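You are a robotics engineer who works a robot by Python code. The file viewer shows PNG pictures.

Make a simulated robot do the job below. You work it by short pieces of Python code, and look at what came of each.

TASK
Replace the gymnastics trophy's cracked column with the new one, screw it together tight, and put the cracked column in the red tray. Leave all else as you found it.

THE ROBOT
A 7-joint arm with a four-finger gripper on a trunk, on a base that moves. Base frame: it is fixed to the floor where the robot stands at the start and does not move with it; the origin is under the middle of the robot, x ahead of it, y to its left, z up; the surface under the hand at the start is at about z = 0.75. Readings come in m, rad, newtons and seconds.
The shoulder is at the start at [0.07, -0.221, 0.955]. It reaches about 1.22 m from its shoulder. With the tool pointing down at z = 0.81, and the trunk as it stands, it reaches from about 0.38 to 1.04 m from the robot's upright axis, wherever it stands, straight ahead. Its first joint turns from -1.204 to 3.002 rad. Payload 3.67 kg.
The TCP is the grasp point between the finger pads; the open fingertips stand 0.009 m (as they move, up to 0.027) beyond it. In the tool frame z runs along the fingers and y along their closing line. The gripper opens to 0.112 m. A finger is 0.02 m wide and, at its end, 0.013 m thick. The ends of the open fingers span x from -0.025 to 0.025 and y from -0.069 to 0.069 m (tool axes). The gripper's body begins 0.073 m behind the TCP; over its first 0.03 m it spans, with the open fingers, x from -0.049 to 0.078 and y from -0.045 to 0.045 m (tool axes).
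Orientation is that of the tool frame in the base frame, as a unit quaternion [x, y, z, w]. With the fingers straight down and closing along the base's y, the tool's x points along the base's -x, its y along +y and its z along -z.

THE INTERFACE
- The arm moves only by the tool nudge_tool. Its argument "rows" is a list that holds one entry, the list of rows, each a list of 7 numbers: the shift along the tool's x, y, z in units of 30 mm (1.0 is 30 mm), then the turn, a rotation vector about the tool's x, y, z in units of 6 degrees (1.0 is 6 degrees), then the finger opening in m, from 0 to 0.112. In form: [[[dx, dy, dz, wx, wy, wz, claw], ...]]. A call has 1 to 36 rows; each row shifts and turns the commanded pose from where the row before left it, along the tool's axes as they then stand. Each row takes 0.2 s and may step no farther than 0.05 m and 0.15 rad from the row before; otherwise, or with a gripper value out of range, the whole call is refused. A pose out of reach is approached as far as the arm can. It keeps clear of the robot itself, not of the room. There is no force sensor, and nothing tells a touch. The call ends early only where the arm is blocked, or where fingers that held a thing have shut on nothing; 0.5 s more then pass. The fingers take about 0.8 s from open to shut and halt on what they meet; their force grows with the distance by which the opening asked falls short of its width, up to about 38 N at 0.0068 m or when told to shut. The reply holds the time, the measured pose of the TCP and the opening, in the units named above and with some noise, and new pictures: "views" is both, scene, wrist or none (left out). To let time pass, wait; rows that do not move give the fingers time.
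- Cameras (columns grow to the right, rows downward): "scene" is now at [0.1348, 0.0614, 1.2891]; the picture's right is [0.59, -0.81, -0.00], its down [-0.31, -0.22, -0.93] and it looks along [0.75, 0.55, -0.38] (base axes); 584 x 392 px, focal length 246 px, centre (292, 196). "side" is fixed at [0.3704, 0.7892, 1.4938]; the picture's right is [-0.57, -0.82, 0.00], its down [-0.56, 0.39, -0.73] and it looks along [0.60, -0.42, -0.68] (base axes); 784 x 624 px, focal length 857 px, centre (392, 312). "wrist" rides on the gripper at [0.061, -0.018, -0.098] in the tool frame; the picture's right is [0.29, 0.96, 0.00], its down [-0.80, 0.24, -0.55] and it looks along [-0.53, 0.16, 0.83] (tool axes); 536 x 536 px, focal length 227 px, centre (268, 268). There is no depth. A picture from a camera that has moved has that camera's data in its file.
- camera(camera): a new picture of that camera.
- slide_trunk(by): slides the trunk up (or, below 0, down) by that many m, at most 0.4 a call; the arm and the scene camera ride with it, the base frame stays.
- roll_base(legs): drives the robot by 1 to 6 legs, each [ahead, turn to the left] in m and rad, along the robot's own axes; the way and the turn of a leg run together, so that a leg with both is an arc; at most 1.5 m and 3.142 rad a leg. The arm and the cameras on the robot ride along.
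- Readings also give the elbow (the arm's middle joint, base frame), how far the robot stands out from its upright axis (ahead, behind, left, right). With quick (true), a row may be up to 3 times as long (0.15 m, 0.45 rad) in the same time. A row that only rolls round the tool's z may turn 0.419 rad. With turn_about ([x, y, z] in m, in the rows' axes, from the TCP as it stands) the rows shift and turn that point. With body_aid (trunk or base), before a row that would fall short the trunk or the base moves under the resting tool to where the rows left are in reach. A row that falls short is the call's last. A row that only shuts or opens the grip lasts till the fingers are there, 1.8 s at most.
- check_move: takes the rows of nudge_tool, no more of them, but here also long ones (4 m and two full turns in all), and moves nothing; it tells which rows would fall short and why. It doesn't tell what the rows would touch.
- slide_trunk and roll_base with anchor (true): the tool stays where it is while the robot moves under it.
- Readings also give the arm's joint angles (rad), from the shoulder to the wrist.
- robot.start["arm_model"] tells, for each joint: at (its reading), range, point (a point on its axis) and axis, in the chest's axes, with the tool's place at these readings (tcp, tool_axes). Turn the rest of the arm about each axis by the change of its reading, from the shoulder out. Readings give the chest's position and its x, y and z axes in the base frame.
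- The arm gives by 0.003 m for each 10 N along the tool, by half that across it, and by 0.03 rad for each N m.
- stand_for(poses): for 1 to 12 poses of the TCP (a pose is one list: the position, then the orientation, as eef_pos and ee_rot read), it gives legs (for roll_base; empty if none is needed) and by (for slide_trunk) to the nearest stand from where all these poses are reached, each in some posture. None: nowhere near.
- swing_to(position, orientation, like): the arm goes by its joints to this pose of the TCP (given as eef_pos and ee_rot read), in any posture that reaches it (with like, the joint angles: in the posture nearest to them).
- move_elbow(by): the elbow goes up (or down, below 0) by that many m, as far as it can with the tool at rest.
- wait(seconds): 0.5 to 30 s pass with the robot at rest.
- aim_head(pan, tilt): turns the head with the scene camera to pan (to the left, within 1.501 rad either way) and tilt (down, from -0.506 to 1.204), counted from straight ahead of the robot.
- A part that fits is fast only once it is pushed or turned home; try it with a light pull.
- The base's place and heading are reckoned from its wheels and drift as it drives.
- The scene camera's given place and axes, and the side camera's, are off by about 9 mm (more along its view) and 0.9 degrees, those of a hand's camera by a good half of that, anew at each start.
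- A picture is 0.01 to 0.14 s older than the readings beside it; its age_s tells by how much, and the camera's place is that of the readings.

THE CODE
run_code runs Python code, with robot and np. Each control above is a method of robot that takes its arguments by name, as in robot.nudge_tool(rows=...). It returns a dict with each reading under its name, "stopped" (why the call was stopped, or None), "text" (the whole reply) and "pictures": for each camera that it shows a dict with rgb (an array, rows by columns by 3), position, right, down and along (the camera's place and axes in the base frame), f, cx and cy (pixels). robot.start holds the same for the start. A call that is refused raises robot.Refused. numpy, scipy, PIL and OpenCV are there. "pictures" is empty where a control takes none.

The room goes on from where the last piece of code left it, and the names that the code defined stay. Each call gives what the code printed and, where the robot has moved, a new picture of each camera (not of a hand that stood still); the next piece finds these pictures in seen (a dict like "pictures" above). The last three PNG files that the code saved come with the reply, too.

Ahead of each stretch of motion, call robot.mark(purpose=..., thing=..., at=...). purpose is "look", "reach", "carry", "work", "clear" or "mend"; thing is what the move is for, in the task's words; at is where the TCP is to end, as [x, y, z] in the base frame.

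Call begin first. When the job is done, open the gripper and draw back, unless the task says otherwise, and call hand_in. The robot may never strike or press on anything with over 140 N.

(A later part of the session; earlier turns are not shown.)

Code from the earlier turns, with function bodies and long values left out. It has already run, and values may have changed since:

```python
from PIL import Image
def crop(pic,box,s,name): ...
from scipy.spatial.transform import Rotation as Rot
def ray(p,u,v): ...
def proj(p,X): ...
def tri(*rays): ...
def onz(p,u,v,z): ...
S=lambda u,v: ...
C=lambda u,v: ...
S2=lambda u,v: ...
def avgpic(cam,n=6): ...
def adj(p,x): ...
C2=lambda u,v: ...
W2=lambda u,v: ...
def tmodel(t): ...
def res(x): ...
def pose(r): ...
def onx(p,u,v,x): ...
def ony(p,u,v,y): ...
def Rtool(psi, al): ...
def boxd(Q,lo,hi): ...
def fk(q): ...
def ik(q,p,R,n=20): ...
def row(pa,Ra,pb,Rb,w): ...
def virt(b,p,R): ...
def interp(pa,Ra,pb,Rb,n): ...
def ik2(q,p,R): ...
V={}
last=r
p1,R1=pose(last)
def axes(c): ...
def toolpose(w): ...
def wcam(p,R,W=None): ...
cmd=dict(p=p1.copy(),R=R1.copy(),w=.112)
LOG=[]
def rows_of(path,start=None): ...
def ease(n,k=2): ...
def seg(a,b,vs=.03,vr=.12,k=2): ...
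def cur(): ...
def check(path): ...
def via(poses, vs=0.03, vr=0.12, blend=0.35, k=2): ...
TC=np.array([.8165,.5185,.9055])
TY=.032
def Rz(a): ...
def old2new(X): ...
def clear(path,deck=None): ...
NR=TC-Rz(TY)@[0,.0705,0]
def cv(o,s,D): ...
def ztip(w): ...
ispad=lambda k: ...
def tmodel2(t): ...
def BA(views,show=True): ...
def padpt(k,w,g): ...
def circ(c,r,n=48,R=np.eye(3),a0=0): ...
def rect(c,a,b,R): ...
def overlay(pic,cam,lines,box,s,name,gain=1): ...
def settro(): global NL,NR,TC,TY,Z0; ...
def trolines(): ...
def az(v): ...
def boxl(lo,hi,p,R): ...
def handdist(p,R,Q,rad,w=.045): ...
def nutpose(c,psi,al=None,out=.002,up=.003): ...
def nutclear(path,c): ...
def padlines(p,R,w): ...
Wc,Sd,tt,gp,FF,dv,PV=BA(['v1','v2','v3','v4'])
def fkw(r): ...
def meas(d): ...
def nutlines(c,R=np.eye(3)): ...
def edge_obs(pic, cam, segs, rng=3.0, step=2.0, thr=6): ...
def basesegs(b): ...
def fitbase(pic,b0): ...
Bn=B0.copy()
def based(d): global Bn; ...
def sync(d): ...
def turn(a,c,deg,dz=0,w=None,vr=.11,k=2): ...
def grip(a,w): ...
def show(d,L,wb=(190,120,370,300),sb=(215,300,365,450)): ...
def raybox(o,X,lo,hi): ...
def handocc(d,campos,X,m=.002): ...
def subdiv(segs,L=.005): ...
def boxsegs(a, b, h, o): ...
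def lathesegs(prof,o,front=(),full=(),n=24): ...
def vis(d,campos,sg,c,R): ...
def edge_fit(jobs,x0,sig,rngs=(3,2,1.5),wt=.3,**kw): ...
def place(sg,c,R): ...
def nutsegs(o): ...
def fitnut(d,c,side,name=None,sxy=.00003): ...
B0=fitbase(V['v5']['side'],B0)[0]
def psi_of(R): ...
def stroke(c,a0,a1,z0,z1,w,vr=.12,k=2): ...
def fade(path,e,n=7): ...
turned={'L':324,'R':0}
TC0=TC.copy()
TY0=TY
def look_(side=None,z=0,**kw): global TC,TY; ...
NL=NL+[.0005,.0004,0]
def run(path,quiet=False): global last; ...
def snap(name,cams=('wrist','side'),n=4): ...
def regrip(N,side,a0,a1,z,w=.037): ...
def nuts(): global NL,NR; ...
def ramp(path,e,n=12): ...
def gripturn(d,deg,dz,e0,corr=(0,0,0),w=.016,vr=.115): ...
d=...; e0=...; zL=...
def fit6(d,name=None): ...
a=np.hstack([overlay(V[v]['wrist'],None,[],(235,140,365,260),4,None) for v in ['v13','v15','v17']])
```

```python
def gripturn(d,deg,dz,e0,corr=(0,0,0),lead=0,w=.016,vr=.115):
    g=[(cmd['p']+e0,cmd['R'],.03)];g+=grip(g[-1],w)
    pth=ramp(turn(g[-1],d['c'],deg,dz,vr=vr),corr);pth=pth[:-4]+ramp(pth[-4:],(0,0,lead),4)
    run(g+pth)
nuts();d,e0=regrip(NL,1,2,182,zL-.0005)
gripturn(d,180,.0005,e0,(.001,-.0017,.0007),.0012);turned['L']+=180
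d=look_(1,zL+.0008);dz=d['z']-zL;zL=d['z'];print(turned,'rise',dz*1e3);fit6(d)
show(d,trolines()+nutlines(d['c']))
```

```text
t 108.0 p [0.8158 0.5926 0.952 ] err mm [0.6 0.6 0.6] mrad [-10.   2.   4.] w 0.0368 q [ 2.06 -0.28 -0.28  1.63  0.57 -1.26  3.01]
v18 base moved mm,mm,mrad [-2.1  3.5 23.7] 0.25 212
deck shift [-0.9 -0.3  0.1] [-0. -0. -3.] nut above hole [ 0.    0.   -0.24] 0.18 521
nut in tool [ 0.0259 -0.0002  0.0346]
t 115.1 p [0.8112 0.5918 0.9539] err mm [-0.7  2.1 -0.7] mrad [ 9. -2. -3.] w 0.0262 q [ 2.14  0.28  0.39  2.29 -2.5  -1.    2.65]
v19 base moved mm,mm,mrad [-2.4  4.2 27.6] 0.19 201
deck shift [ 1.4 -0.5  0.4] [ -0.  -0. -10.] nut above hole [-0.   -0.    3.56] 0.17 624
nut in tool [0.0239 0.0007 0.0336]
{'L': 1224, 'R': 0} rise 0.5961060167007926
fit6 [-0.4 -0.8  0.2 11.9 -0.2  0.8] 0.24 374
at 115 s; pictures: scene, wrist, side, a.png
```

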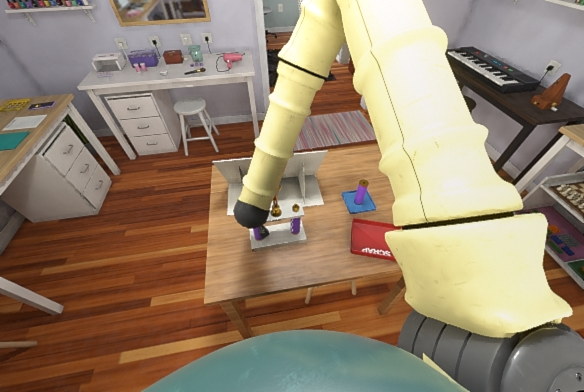

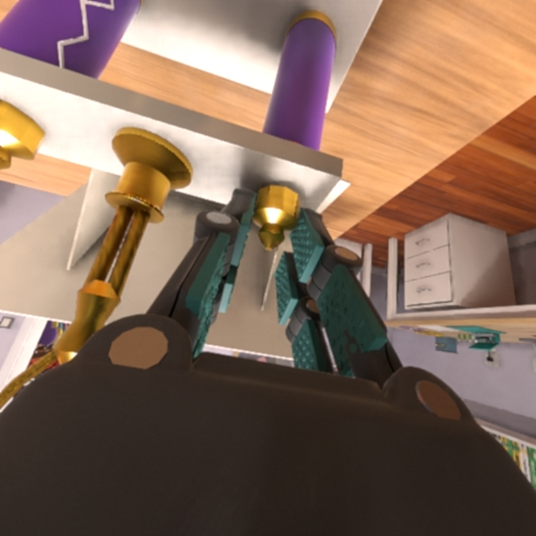

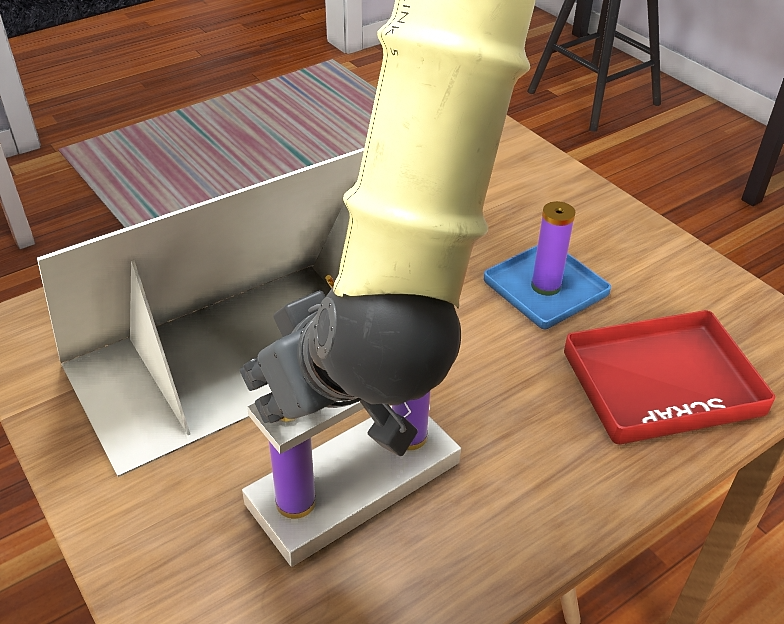

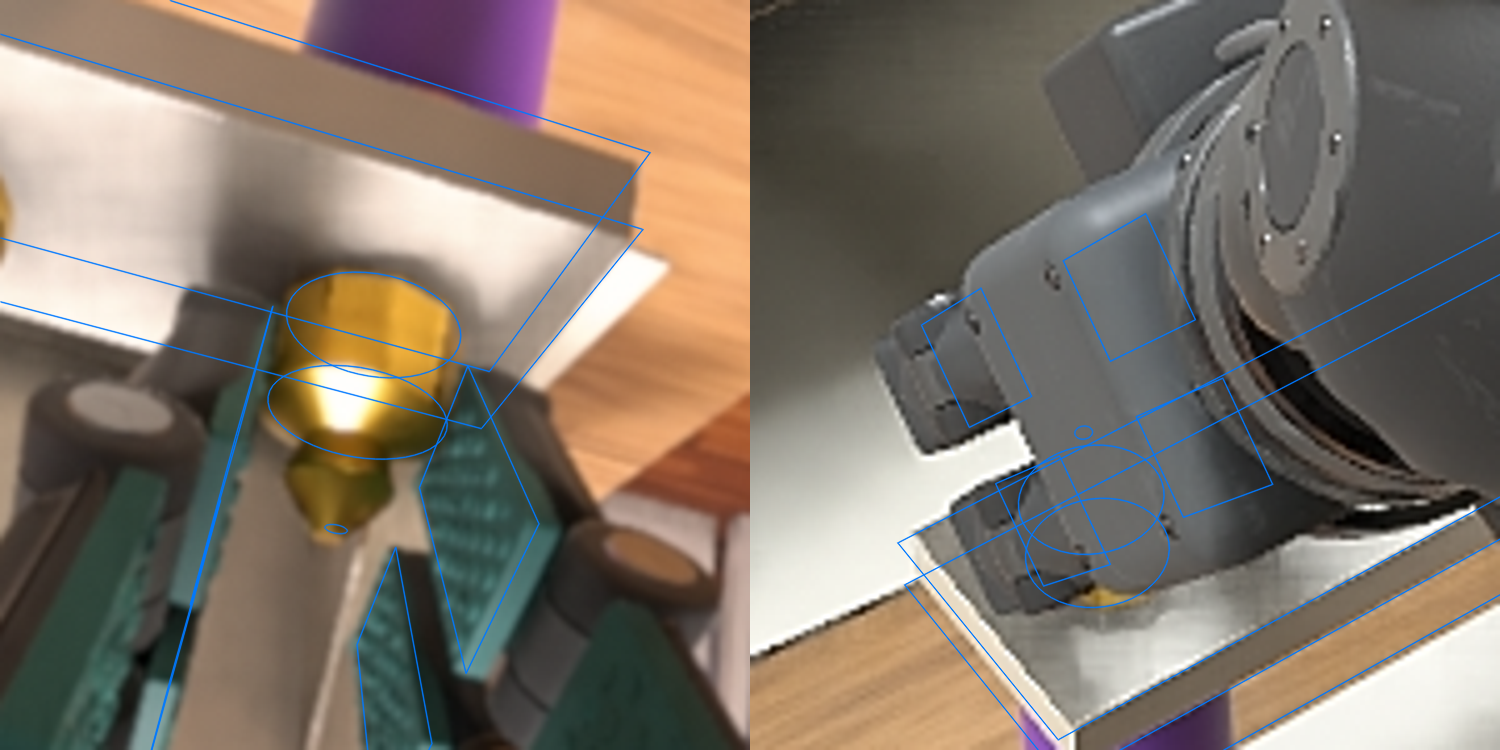

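```python
a=np.hstack([overlay(V[v]['wrist'],None,[],(220,120,340,260),4,None) for v in ['v8','v16','v18']]);Image.fromarray(a).save('a.png')
a=np.hstack([overlay(V[v]['side'],None,[],(255,370,325,455),7,None) for v in ['v8','v16','v18']]);Image.fromarray(a).save('b.png')
a=np.hstack([overlay(V[v]['side'],None,[],(235,380,345,575),5,None) for v in ['v18','v19']]);Image.fromarray(a).save('c.png')
```

```text
at 115 s; pictures: a.png, b.png, c.png
```

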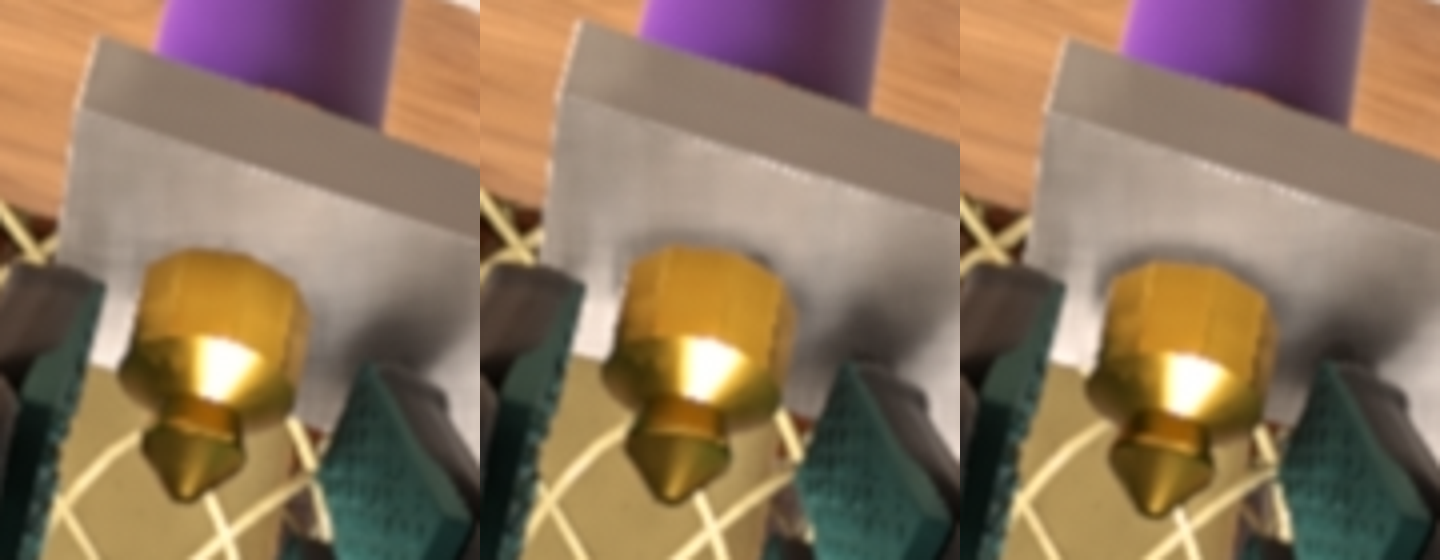

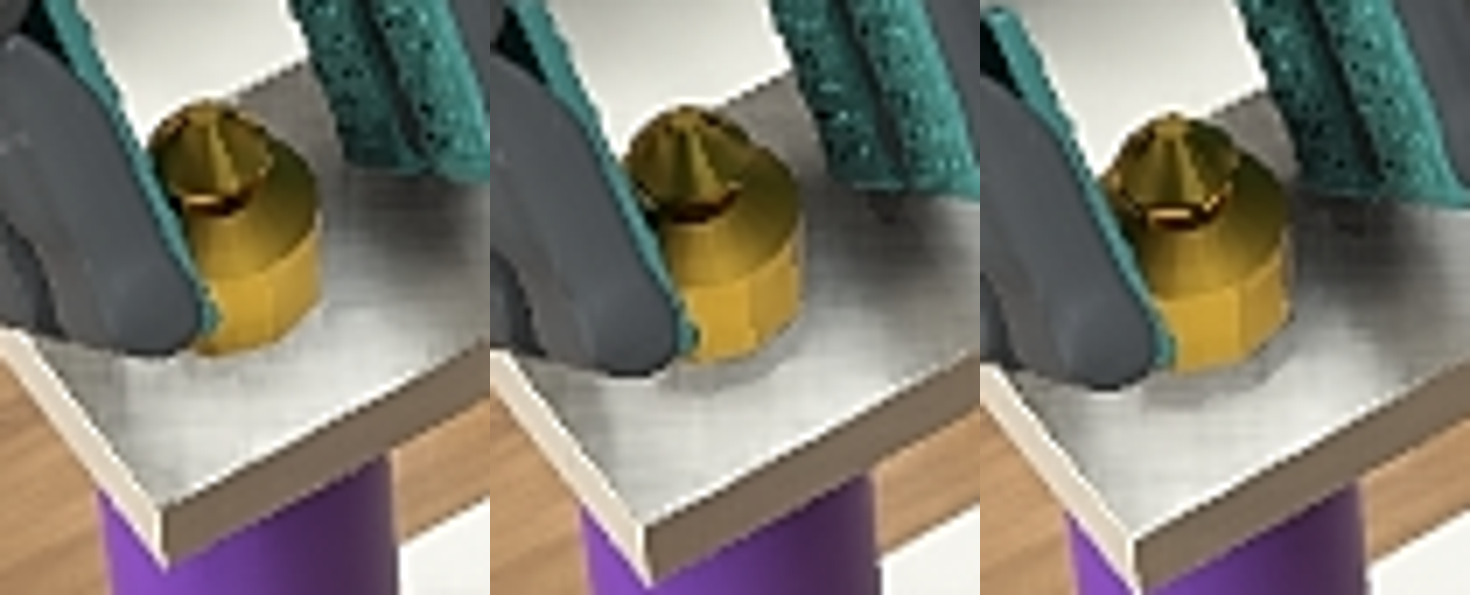

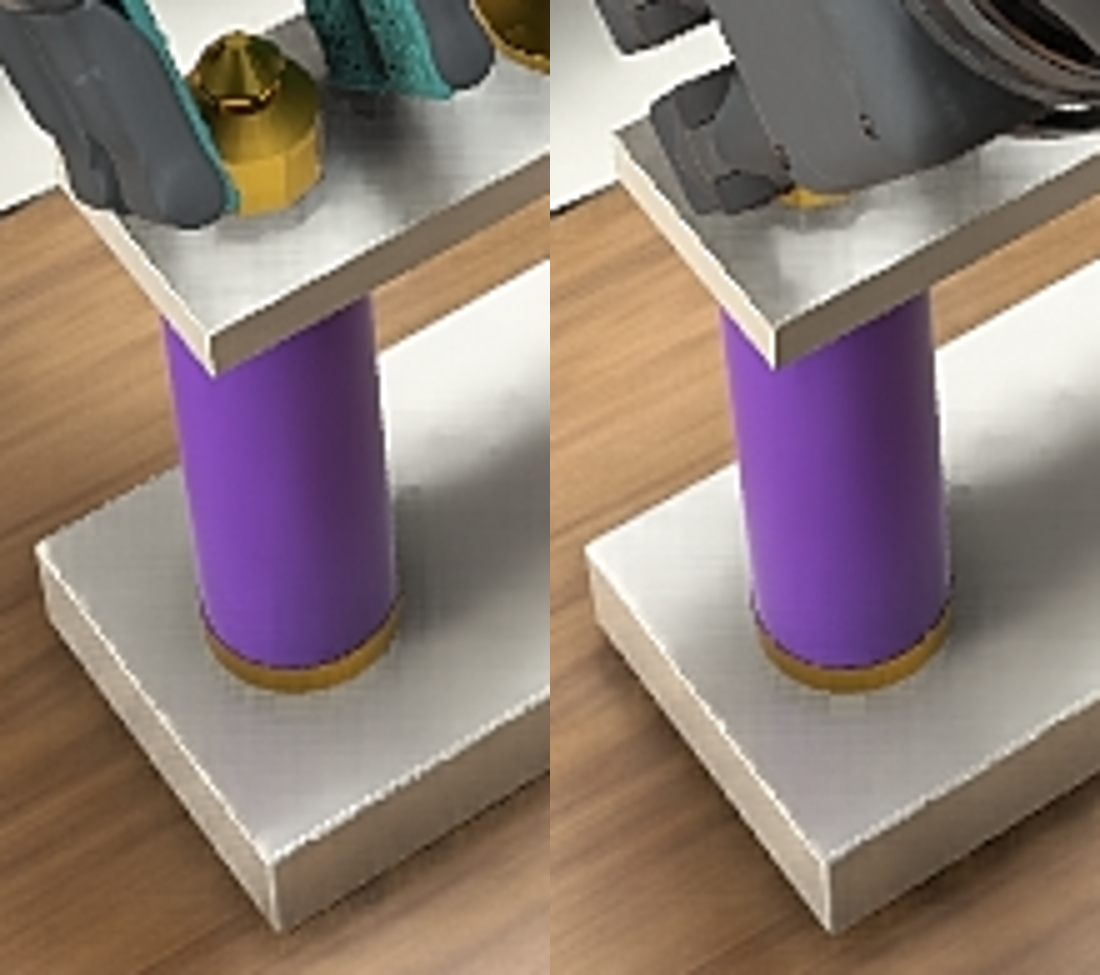

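```python
robot.mark(purpose='work',thing='left finial nut: lift it off',at=list(cmd['p']+[0.0005,.0015,.002]))
run(seg(cur(),(cmd['p']+[0.0005,.0015,.002],cmd['R'],.016),vs=.0012,k=0))
d=look_(1,zL+.0005);fit6(d)
show(d,trolines()+nutlines(d['c']))
a=np.hstack([overlay(V[v]['side'],None,[],(235,380,345,575),5,None) for v in ['v18','v19','v20']]);Image.fromarray(a).save('c.png')
```

```text
t 115.8 p [0.8112 0.5909 0.9548] err mm [-0.8 -1.5 -1.3] mrad [-2.  2.  2.] w 0.0262 q [ 2.15  0.28  0.39  2.29 -2.5  -1.    2.65]
v20 base moved mm,mm,mrad [-2.2  4.2 24.8] 0.17 198
deck shift [ 1.9 -0.9  0.4] [-0.  0. -9.] nut above hole [-0.   -0.    3.84] 0.25 619
nut in tool [0.0236 0.0012 0.0346]
fit6 [-0.6 -0.3  0.2 -5.3  1.  -8.7] 0.2 337
at 116 s; pictures: scene, wrist, side, a.png, c.png
```

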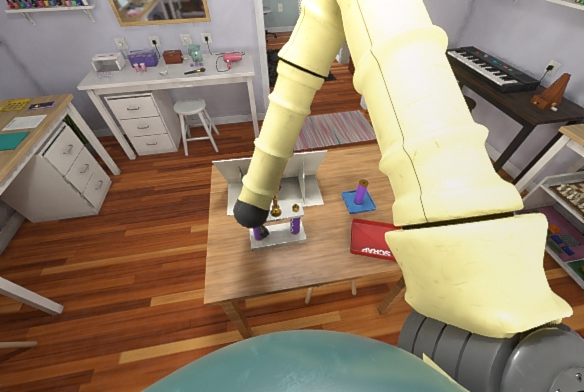

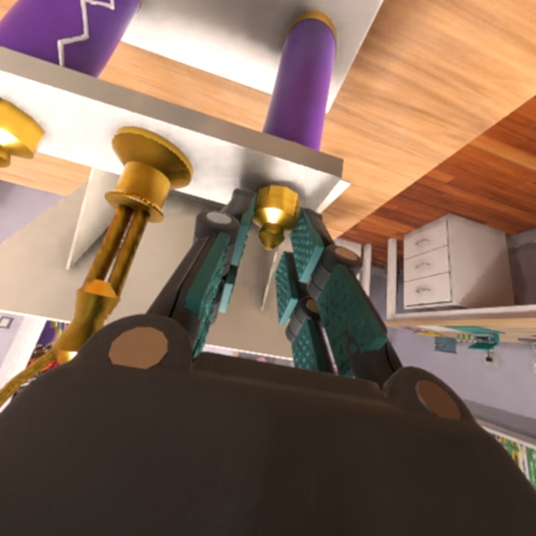

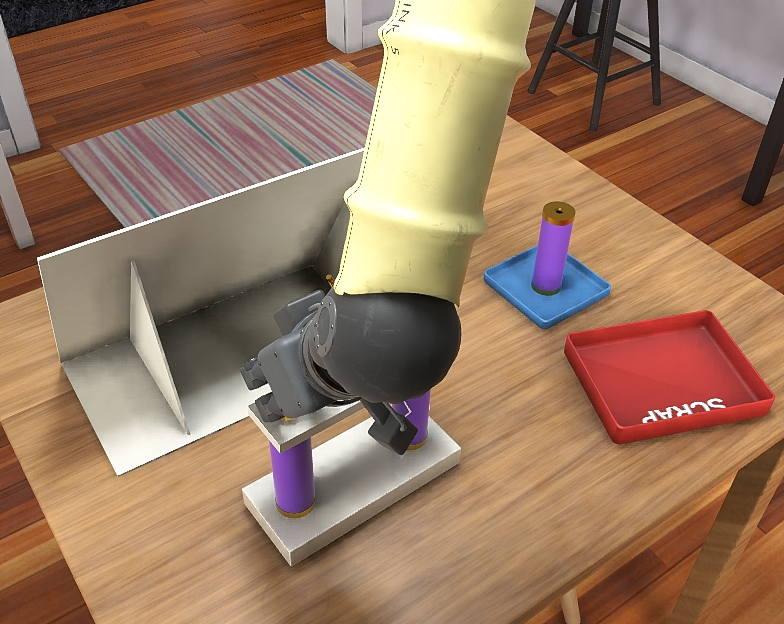

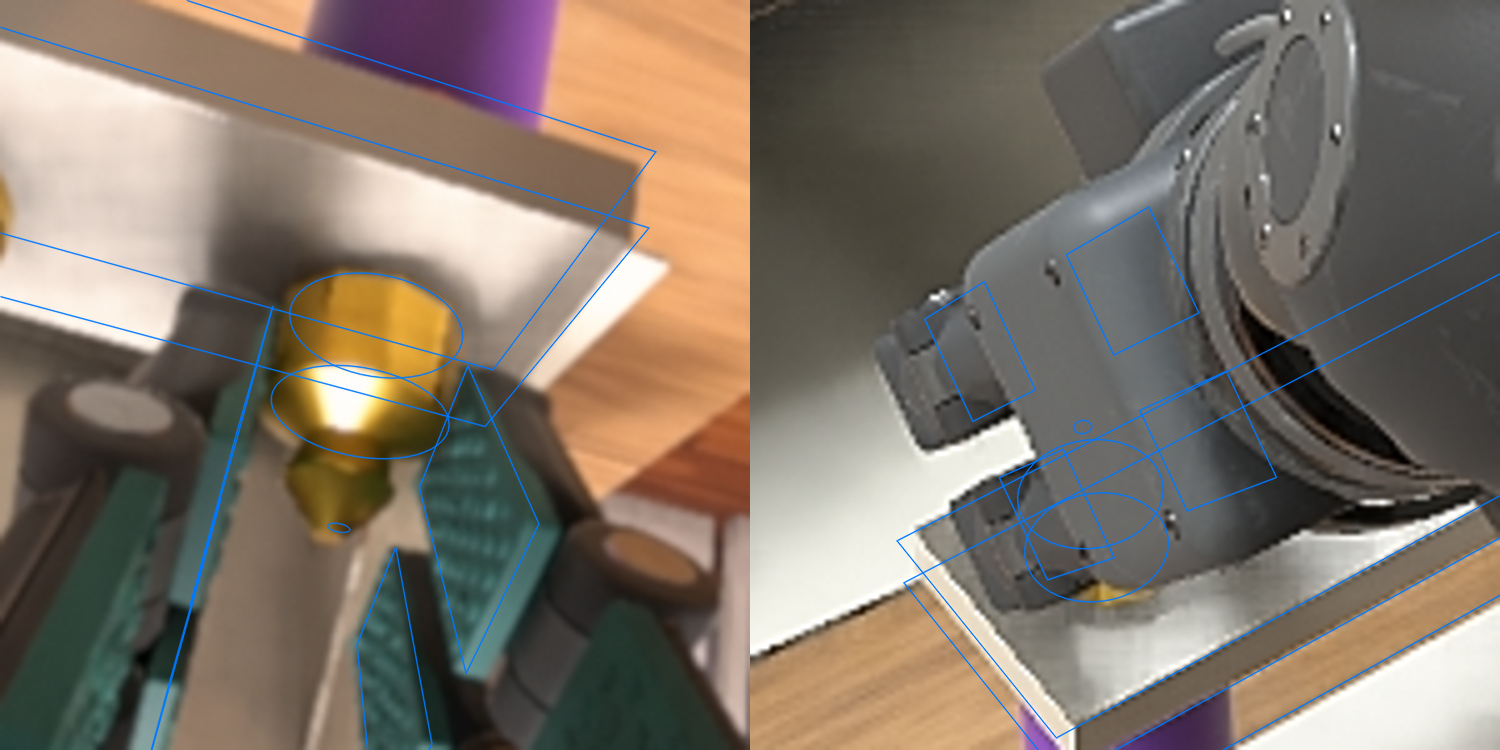

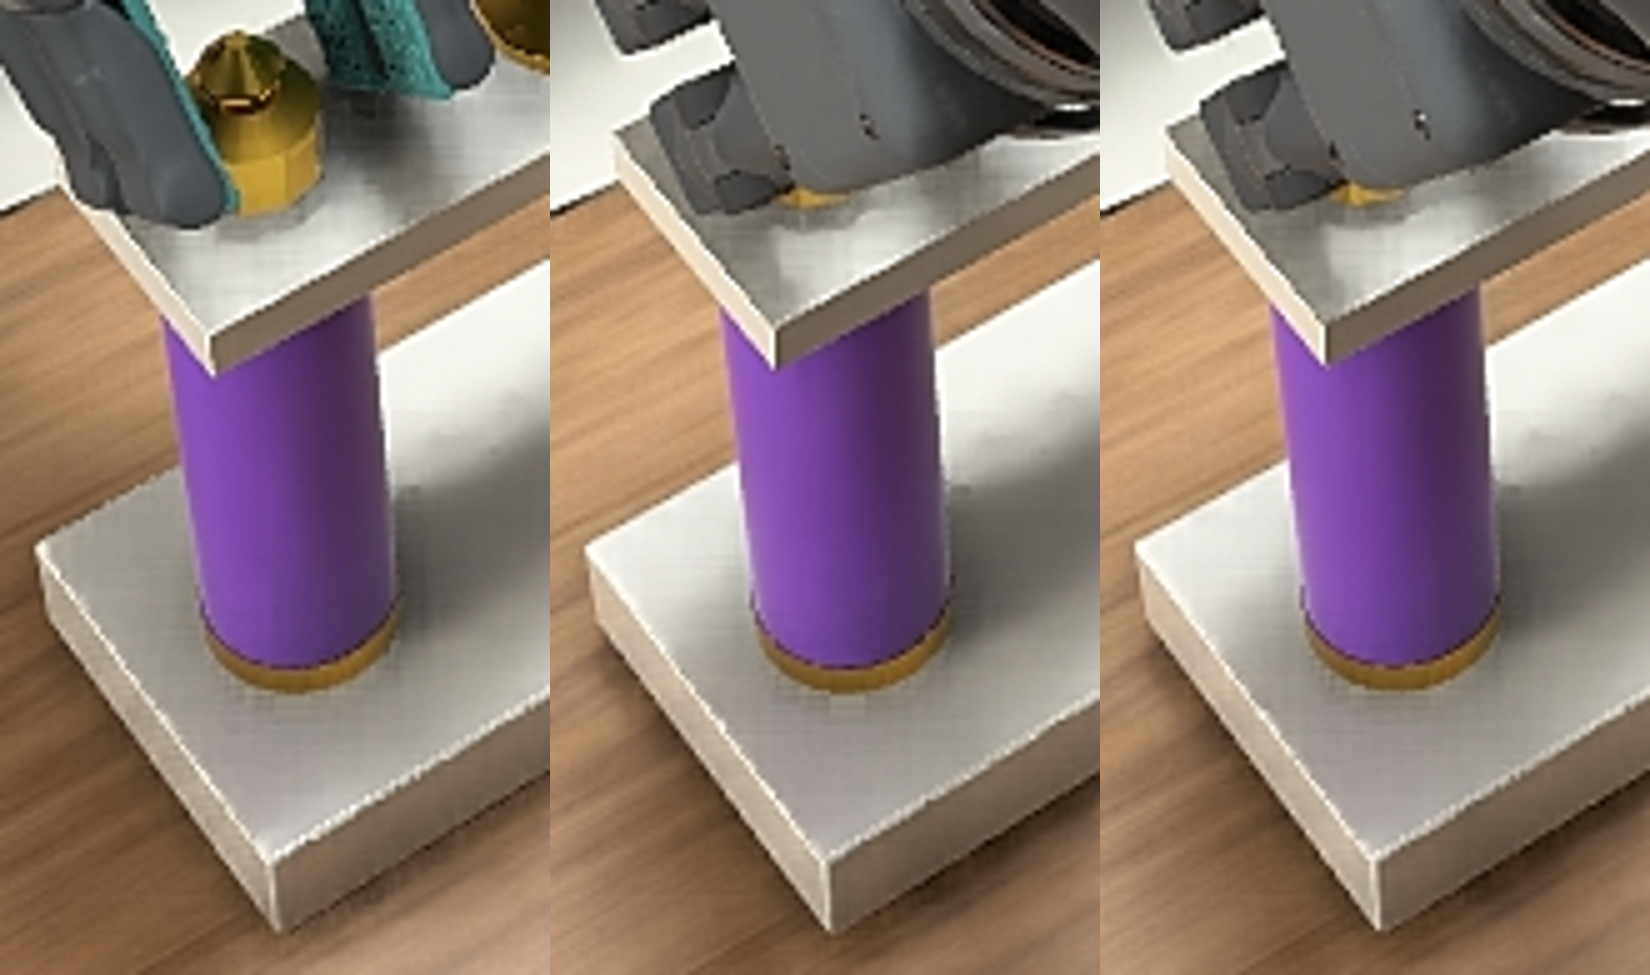

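```python
def goldpic(pic):
    a=np.asarray(pic['rgb'],float);g=120*np.log((a[...,1]+8)/(a[...,2]+8));g=np.clip(g,0,90)
    return dict(rgb=np.stack([g*1.5,a[...,1]*.25,a[...,0]*.25],-1))
def fitnut(d,c,side,name=None,sxy=.00003):
    cam=wcam(d['p'],d['R'],Wc);o=cam['position'];Rd=Rz(TY);h=TC+Rd@[0,side*.07,0]
    sp=[(A-[0,side*.07,0],B-[0,side*.07,0]) for A,B in vis(d,o,boxsegs(tt[7],tt[8],tt[10],Rd.T@(o-TC)),TC,Rd)];sn=vis(d,o,nutsegs(o-c),c,np.eye(3))
    RR=lambda x:Rot.from_rotvec(x[3:6]).as_matrix()
    f=lambda x:(cam,place(sp,h+x[:3],RR(x)@Rd));g=lambda x:(cam,place(sn,c+x[:3]+x[6:9],RR(x)))
    x,e,n=edge_fit([(d['wrist'],f),(goldpic(d['wrist']),g)],np.zeros(9),[.001,.001,.0005,.004,.004,.005,sxy,sxy,.003],rngs=(4,2.5,1.5),step=1.5)
    if name: overlay(d['wrist'],cam,[np.array(s) for s in f(x)[1]+g(x)[1]],(190,120,370,300),5,name)
    print('deck shift',(x[:3]*1e3).round(1),(x[3:6]*1e3).round(0),'nut above hole',((c+x[6:9]-h)*1e3).round(2),e,n);return h+x[:3],c+x[:3]+x[6:9]
def regrip(N,side,a0,a1,z,w=.037):
    e=cmd['p']-nutpose(N+[0,0,z-.0005],a1)[0]
    run(grip(cur(),w)+fade(stroke(N,a1,a0,z-.0005,z-.0005,w,.135),e,10));d=look_(side,z)
    t=d['R'].T@(d['c']-d['p']);e0=d['R'][:,1]*t[1]
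    return d,np.clip(e0,-.003,.003)
h,c=fitnut(d,d['c'],1,'b.png');zL=.0035
robot.mark(purpose='work',thing='left finial nut: unscrew it',at=list(nutpose(NL,182)[0]))
nuts();d,e0=regrip(NL,1,2,182,zL)
gripturn(d,180,.0005,e0,(.001,-.0008,.0003),.0008);turned['L']+=180
d=look_(1,zL+.0005);dz=d['z']-zL;zL=d['z'];print(turned,'rise',dz*1e3);fit6(d)
show(d,trolines()+nutlines(d['c']))
```

```text
deck shift [ 0.9 -1.2  1.4] [ -0.  -1. -10.] nut above hole [ 1.85 -0.87  2.02] 0.14 619
t 121.8 p [0.814  0.5925 0.9549] err mm [-0.4 -0.2  3. ] mrad [-8. -6. -4.] w 0.0368 q [ 2.07 -0.28 -0.27  1.65  0.58 -1.25  3.01]
v21 base moved mm,mm,mrad [-2.9  4.3 32.2] 0.23 210
deck shift [-0.7 -0.9  0.8] [-6.  3.  2.] nut above hole [-0.    0.    3.48] 0.19 553
nut in tool [ 0.0252 -0.0002  0.0337]
t 128.9 p [0.8113 0.5938 0.954 ] err mm [ 0.3  3.  -3.1] mrad [5. 1. 1.] w 0.0261 q [ 2.14  0.28  0.4   2.28 -2.47 -1.    2.63]
v22 base moved mm,mm,mrad [-2.9  4.8 31.4] 0.21 209
deck shift [ 0.3 -0.1  0.4] [-0. -3. -2.] nut above hole [-0.   -0.    3.44] 0.16 638
nut in tool [ 0.0255 -0.0005  0.0326]
{'L': 1404, 'R': 0} rise -0.06445228677592592
fit6 [-0.4 -0.1  0.3 -0.8 -3.1 -5.5] 0.24 366
at 129 s; pictures: scene, wrist, side, b.png, a.png
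```

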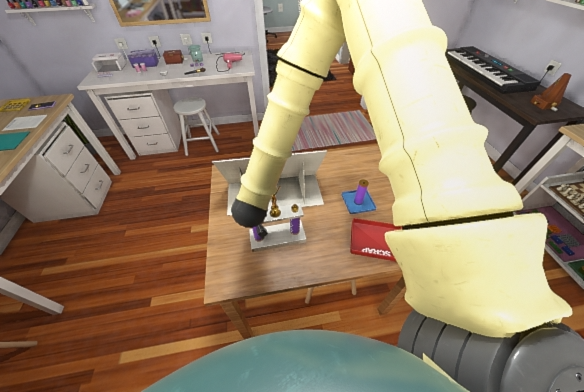

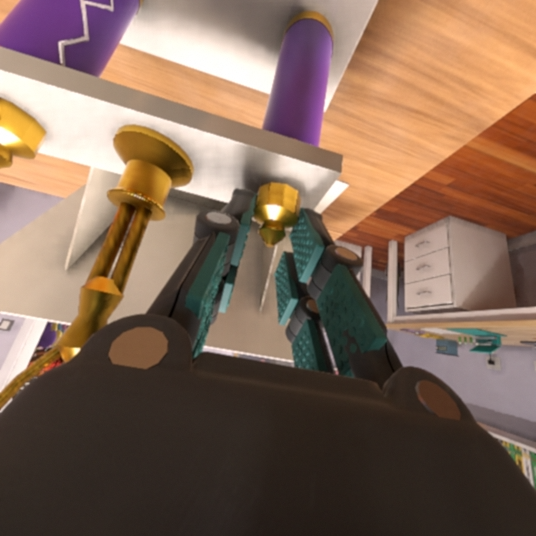

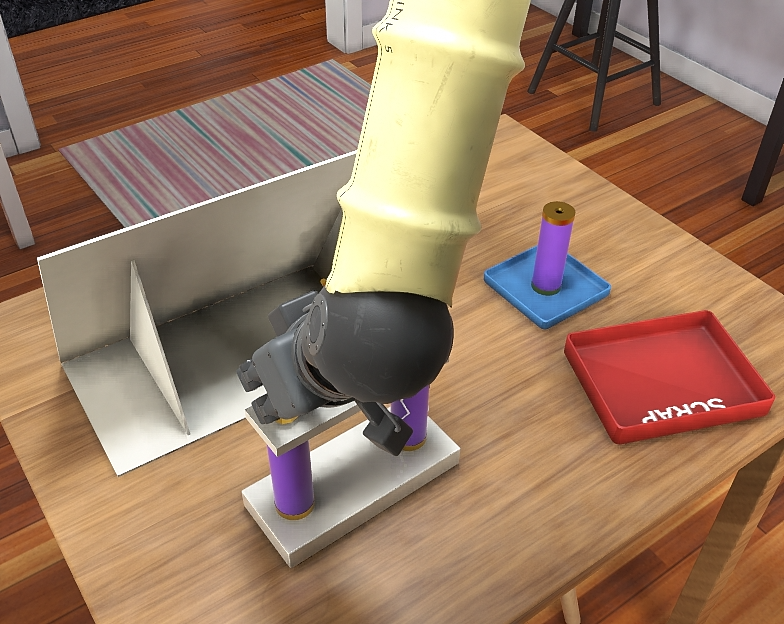

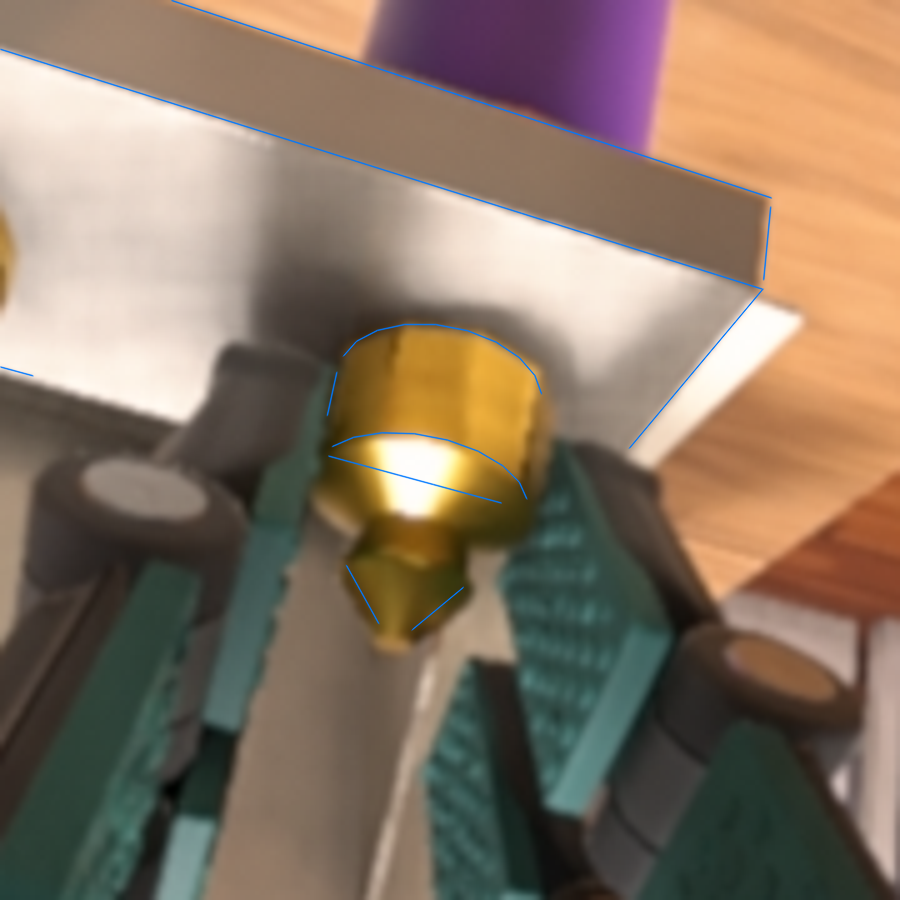

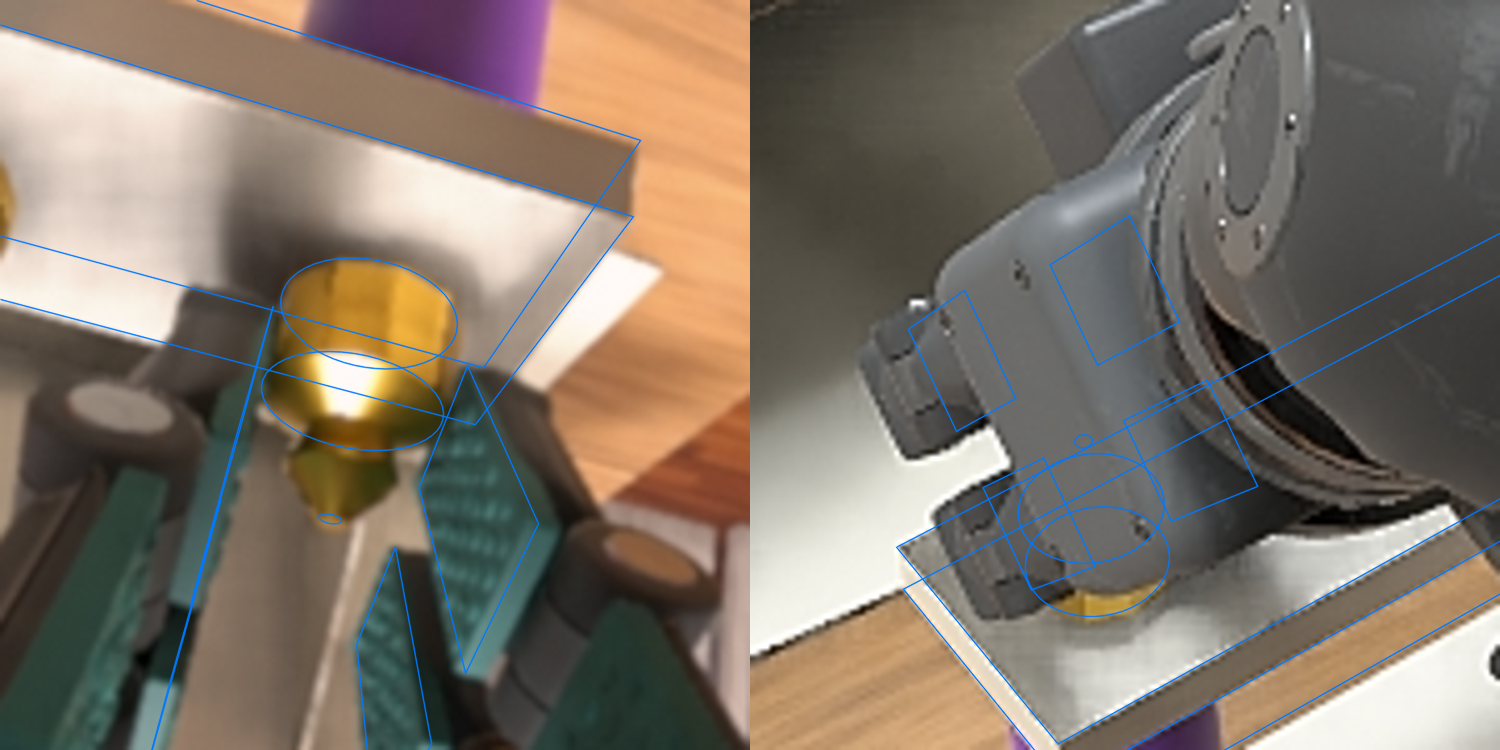

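```python
def Tm(p,R):
    T=np.eye(4);T[:3,:3]=R;T[:3,3]=p;return T
vs=['v%d'%i for i in range(1,23)];print(len(LOG));chain=Tm(p1,R1)
for i,(a,b) in enumerate(zip(vs,vs[1:])):
    lg=LOG[i][1];Tt=Tm(lg.get('tp',lg['p']),lg.get('tR',lg['R']))
    Sa=Tm(*meas(V[a])) if (a=='v5' or i>=12) else Tm(V[a]['cmd']['p'],V[a]['cmd']['R'])
    D=np.linalg.inv(Sa)@Tt;chain=chain@D;m=Tm(*meas(V[b]));f=lambda T:((m[:3,3]-T[:3,3])*1e3).round(1);g=lambda T:(Rot.from_matrix(m[:3,:3]@T[:3,:3].T).as_rotvec()*1e3).round(0)
    print(b,int(psi_of(m)),'eef',f(Tm(*pose(V[a]['r']))@D),'cam',f(Tm(*toolpose(V[a]['wrist']))@D),'fk',f(Tm(*fkw(V[a]['r']))@D),'chain',f(chain),g(chain))
for v in ['v7','v9','v11','v13','v15','v17','v19','v22']:
    dd=V[v];b=fitbase(dd['side'],fitbase(dd['side'],B0 if int(v[1:])<15 else Bn)[0])[0];TC=TC0+np.r_[(b-B0)[:2],0];TY=TY0+(b-B0)[2]
    fitnut(dd,TC+Rz(TY)@[0,.07,(int(v[1:])-5)*.00024],1)
```

```text
21
v2 49 eef [-3.5 -0.9  0.9] cam [-4.6 -1.3 -0.4] fk [-3.1 -1.  -0.1] chain [-3.5 -0.9  0.9] [-3.  1. -2.]
v3 31 eef [ 3.6 -0.2 -2.5] cam [ 4.9  1.6 -2.7] fk [ 3.2  1.1 -2.6] chain [ 0.2  0.3 -1.4] [-3.  3. -4.]
v4 37 eef [-0.9 -1.3  3.1] cam [-0.5  1.6  2.7] fk [-1.  -0.2  3.2] chain [-0.9  0.2  1.8] [-1.  6. -5.]
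v5 37 eef [-0.2  0.6 -0.8] cam [-0.1  0.8 -0.3] fk [ 0.3 -0.   0.3] chain [-0.9  0.7  1.5] [-1.  7. -5.]
v6 73 eef [ 0.4 -0.7  1.4] cam [-0.7 -0.  -0.7] fk [ 0.9 -0.1  0.3] chain [-0.7  0.4  1.8] [ 1. -1. -3.]
v7 -178 eef [-1.4  0.   3. ] cam [-1.4  1.9  0.1] fk [-1.8  0.5  1.3] chain [-2.2  1.2  3.3] [ 3.  0. -8.]
v8 1 eef [ 1.8 -2.   1.4] cam [-0.1 -1.6  0.6] fk [ 2.2 -2.8  1.3] chain [-0.9 -0.9  4.4] [ 1.  4. -9.]
v9 -178 eef [-0.4  1.9 -1.2] cam [-1.   4.  -1.4] fk [ 0.2  1.5 -1.5] chain [-1.3  1.6  3. ] [ 6.  1. -9.]
v10 1 eef [ 0.3 -1.3  1.3] cam [-0.3  1.4  0.4] fk [ 1.5 -1.   0.3] chain [-0.8  1.3  3.7] [ -3.   4. -11.]
v11 -178 eef [-0.4 -0.3 -0.6] cam [-1.7  0.5 -2.7] fk [ 0.9 -0.3 -1.6] chain [-1.2  1.2  2. ] [  2.   2. -17.]
v12 0 eef [-0.5 -0.4 -0.5] cam [-0.1  1.1 -1.5] fk [ 0.7 -0.2 -1.5] chain [-1.2  1.3  0.9] [ -5.   4. -20.]
v13 -178 eef [-0.1  1.1 -0.1] cam [-0.   2.1 -1.3] fk [ 0.6  0.5 -0.4] chain [-1.   2.5  0.3] [  1.   2. -17.]
v14 1 eef [ 0.7 -2.2  0.1] cam [-0.8 -0.4  1. ] fk [ 2.1 -2.7  0.7] chain [-0.3  0.8  0.9] [ -7.   4. -17.]
v15 -178 eef [-1.4 -0.4 -2.1] cam [-2.2  2.1 -2.8] fk [-0.8  1.1 -2.1] chain [-1.8  1.8 -1.5] [ -0.  -1. -17.]
v16 1 eef [ 0.2 -1.8  2.7] cam [-0.4 -0.2  1.2] fk [ 0.4 -2.2  1.4] chain [-1.7  0.3  0.3] [ -5.   3. -26.]
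v17 -179 eef [-0.3  0.5 -1.2] cam [-1.4  1.9 -0.8] fk [ 0.7  0.1 -1.9] chain [-2.1  1.2 -1. ] [  7.  -2. -25.]
v18 1 eef [ 0.2 -0.8  1.2] cam [0.7 1.3 1.2] fk [1.6 0.1 0.1] chain [-1.2  1.4 -0.2] [ -3.   1. -20.]
v19 -178 eef [-0.5 -0.2  0. ] cam [-0.8  1.9 -0.9] fk [ 0.2  1.8 -0.5] chain [-1.6  2.6 -0.6] [  6.  -2. -25.]
v20 -178 eef [-0.  -3.2 -1. ] cam [-1.  -0.5 -1.5] fk [-0.  -3.4 -0.6] chain [-1.9  0.2 -1.7] [  4.  -1. -23.]
v21 1 eef [ 0.2 -1.9  4.1] cam [-1.   1.2  3. ] fk [ 0.7 -0.8  3.6] chain [-1.9 -0.3  1.9] [ -4.  -6. -27.]
v22 -178 eef [ 1.   2.7 -1.4] cam [ 0.4  2.9 -3.9] fk [ 1.7  1.7 -2.8] chain [-0.9  2.3 -0.8] [  2.  -6. -26.]
deck shift [ 0.2 -0.8  0.3] [-1. -3. -4.] nut above hole [0.   0.   0.51] 0.13 636
deck shift [ 1.  -0.3  0.7] [-1. -2. -5.] nut above hole [-0.    0.    0.93] 0.13 637
deck shift [ 0.1 -0.7  0.3] [-1. -3. -2.] nut above hole [-0.    0.    1.27] 0.12 629
deck shift [ 0.2 -0.1  0.6] [-2. -2. -3.] nut above hole [-0.    0.    1.73] 0.14 635
deck shift [ 0.2 -0.5  0.1] [-0. -4. -2.] nut above hole [-0.    0.    2.06] 0.12 636
deck shift [ 0.5 -1.8  1. ] [ 1. -1. -6.] nut above hole [-0.   -0.    2.72] 0.14 661
deck shift [ 0.7 -1.   1.1] [ 2. -1. -8.] nut above hole [-0.   -0.    3.16] 0.12 631
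deck shift [ 0.3 -0.1  0.4] [-0. -3. -2.] nut above hole [-0.   -0.    3.43] 0.16 638
at 129 s; pictures: none, as the robot has not moved
```

```python
TC=TC0+np.r_[(Bn-B0)[:2],0];TY=TY0+(Bn-B0)[2]
zexp=lambda deg:.00018+deg/360*.00082
for it in range(3):
    nuts();d,e0=regrip(NL,1,2,182,zexp(turned['L'])-.0005)
    gripturn(d,180,.0004,e0,(.001,-.0016,.0009),.0005);turned['L']+=180
    d=look_(1,zexp(turned['L']));dev=d['z']-zexp(turned['L']);print(turned,'dev',dev*1e3)
    if not -.00022<dev<.0004: break
show(d,trolines()+nutlines(d['c']))
```

```text
t 134.9 p [0.8135 0.5915 0.9522] err mm [ 0.2 -1.8  1. ] mrad [-6.  4. -3.] w 0.0368 q [ 2.06 -0.28 -0.27  1.64  0.58 -1.26  3.01]
v23 base moved mm,mm,mrad [-2.8  4.6 30.6] 0.22 213
deck shift [-0.3 -0.3  0. ] [-1.  4.  1.] nut above hole [-0.    0.    3.69] 0.17 566
nut in tool [ 0.025  -0.0021  0.0306]
t 141.9 p [0.8122 0.5929 0.9548] err mm [-0.9  1.8  0.6] mrad [  3. -10.   4.] w 0.0261 q [ 2.14  0.27  0.4   2.29 -2.49 -1.02  2.64]
v24 base moved mm,mm,mrad [-2.9  4.8 31.5] 0.22 208
deck shift [ 0.3 -0.9  0.9] [-1. -5. -3.] nut above hole [ 0.   -0.    5.17] 0.16 654
nut in tool [ 0.0254 -0.0001  0.0309]
{'L': 1584, 'R': 0} dev 1.3786110456159986
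at 142 s; pictures: scene, wrist, side, a.png
```

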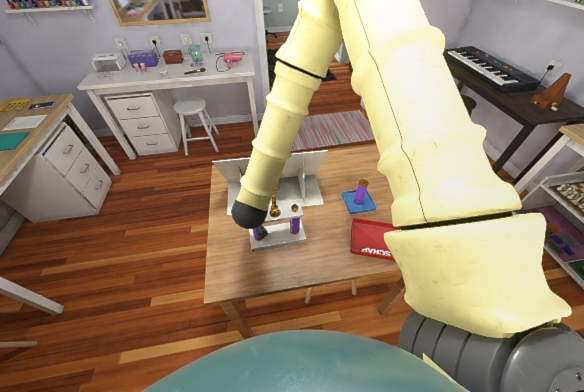

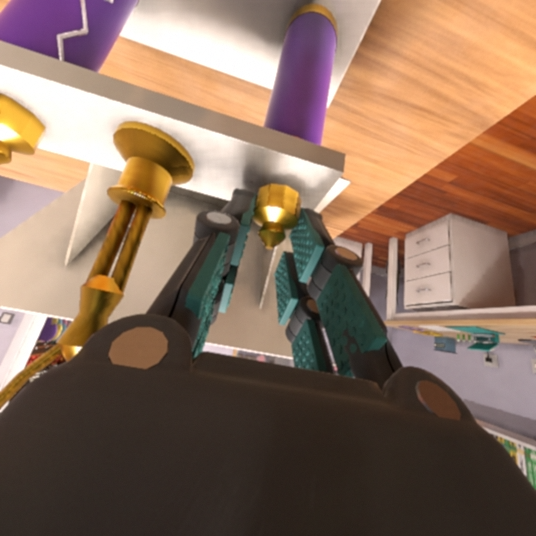

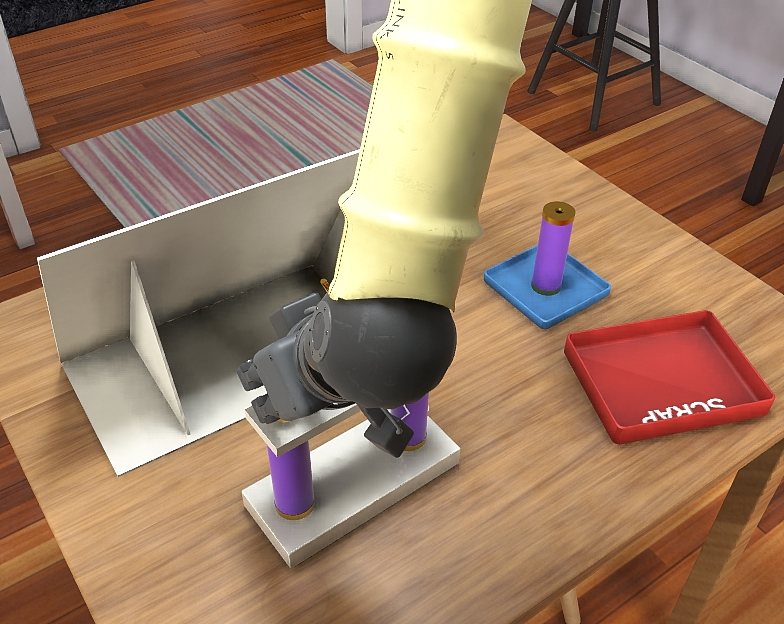

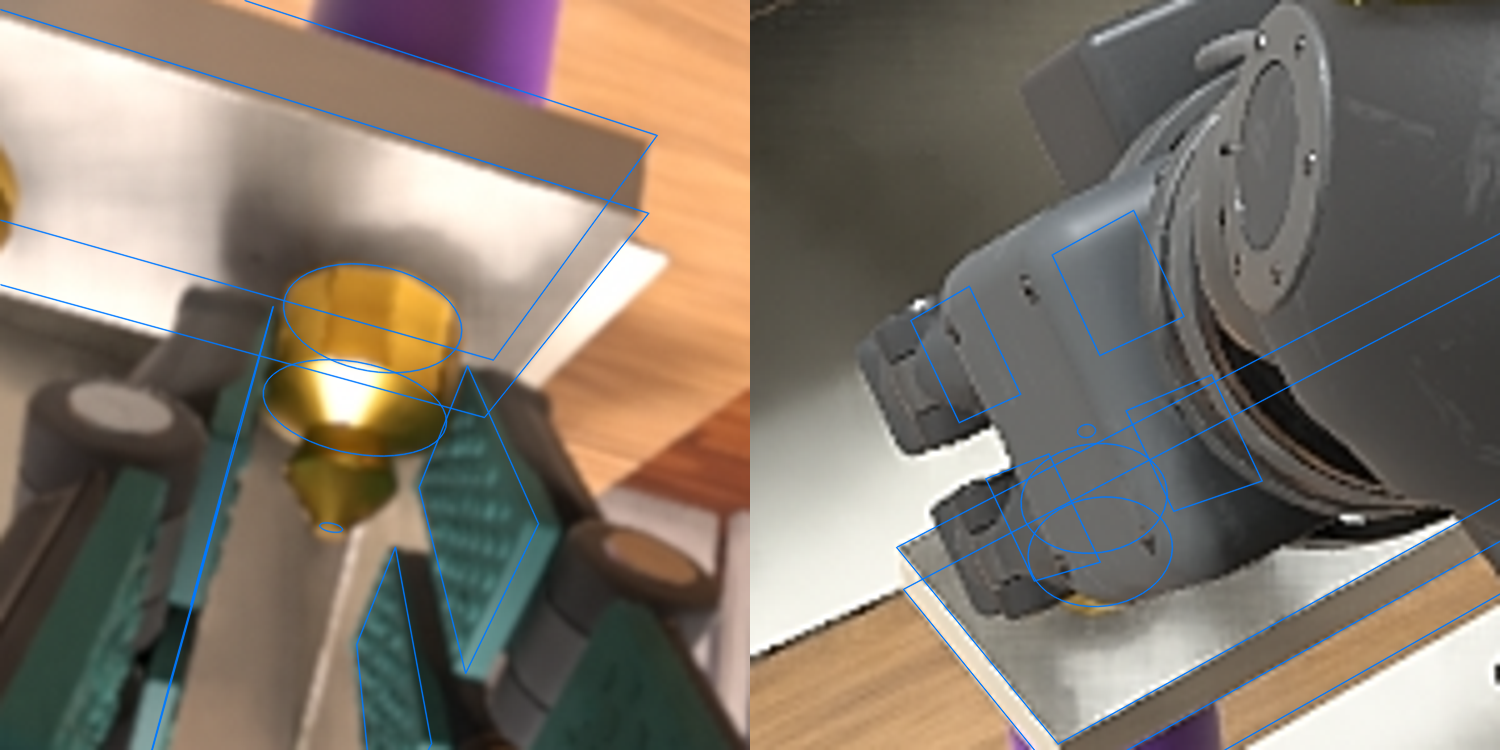

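```python
nuts();nutinL=d['R'].T@(d['c']-d['p']);offL=dict(p=d['p'].copy(),R=d['R'].copy(),c=d['c'].copy(),h=d['h'].copy())
PARKL=np.array([.70,.66,Z0])
robot.mark(purpose='carry',thing='left finial nut, to the table',at=list(nutpose(PARKL,150)[0]))
pth=seg(cur(),(cmd['p']+[0,0,.005],cmd['R'],.016),vs=.003,k=0);run(pth)
d=look_(1,.010,name='b.png');fit6(d)
if d['z']>.008:
    pth=seg(cur(),(offL['p']+[0,0,.024],cmd['R'],.016),vs=.008,k=1);print(clear(pth));run(pth);d=look_()
show(d,trolines())
```

```text
t 142.7 p [0.812  0.592  0.9593] err mm [-0.3 -0.4 -0.9] mrad [-2.  3. -3.] w 0.0261 q [ 2.15  0.28  0.4   2.29 -2.48 -1.01  2.64]
v25 base moved mm,mm,mrad [-3.1  4.8 34.4] 0.22 209
deck shift [ 0.6 -1.   0.6] [ 1. -5. -4.] nut above hole [ 0.   -0.    9.56] 0.14 652
nut in tool [0.0258 0.0007 0.0309]
fit6 [-0.4 -0.1  0.2 -0.7 -3.2 -5.7] 0.22 384
(np.float64(0.0174), np.float64(0.1509))
t 143.8 p [0.813  0.5927 0.9787] err mm [ 0.7  0.3 -0.5] mrad [-3.  2. -2.] w 0.0261 q [ 2.2   0.28  0.4   2.3  -2.44 -1.    2.61]
v26 base moved mm,mm,mrad [-3.1  4.8 34.3] 0.2 208
at 144 s; pictures: scene, wrist, side, b.png, a.png
```

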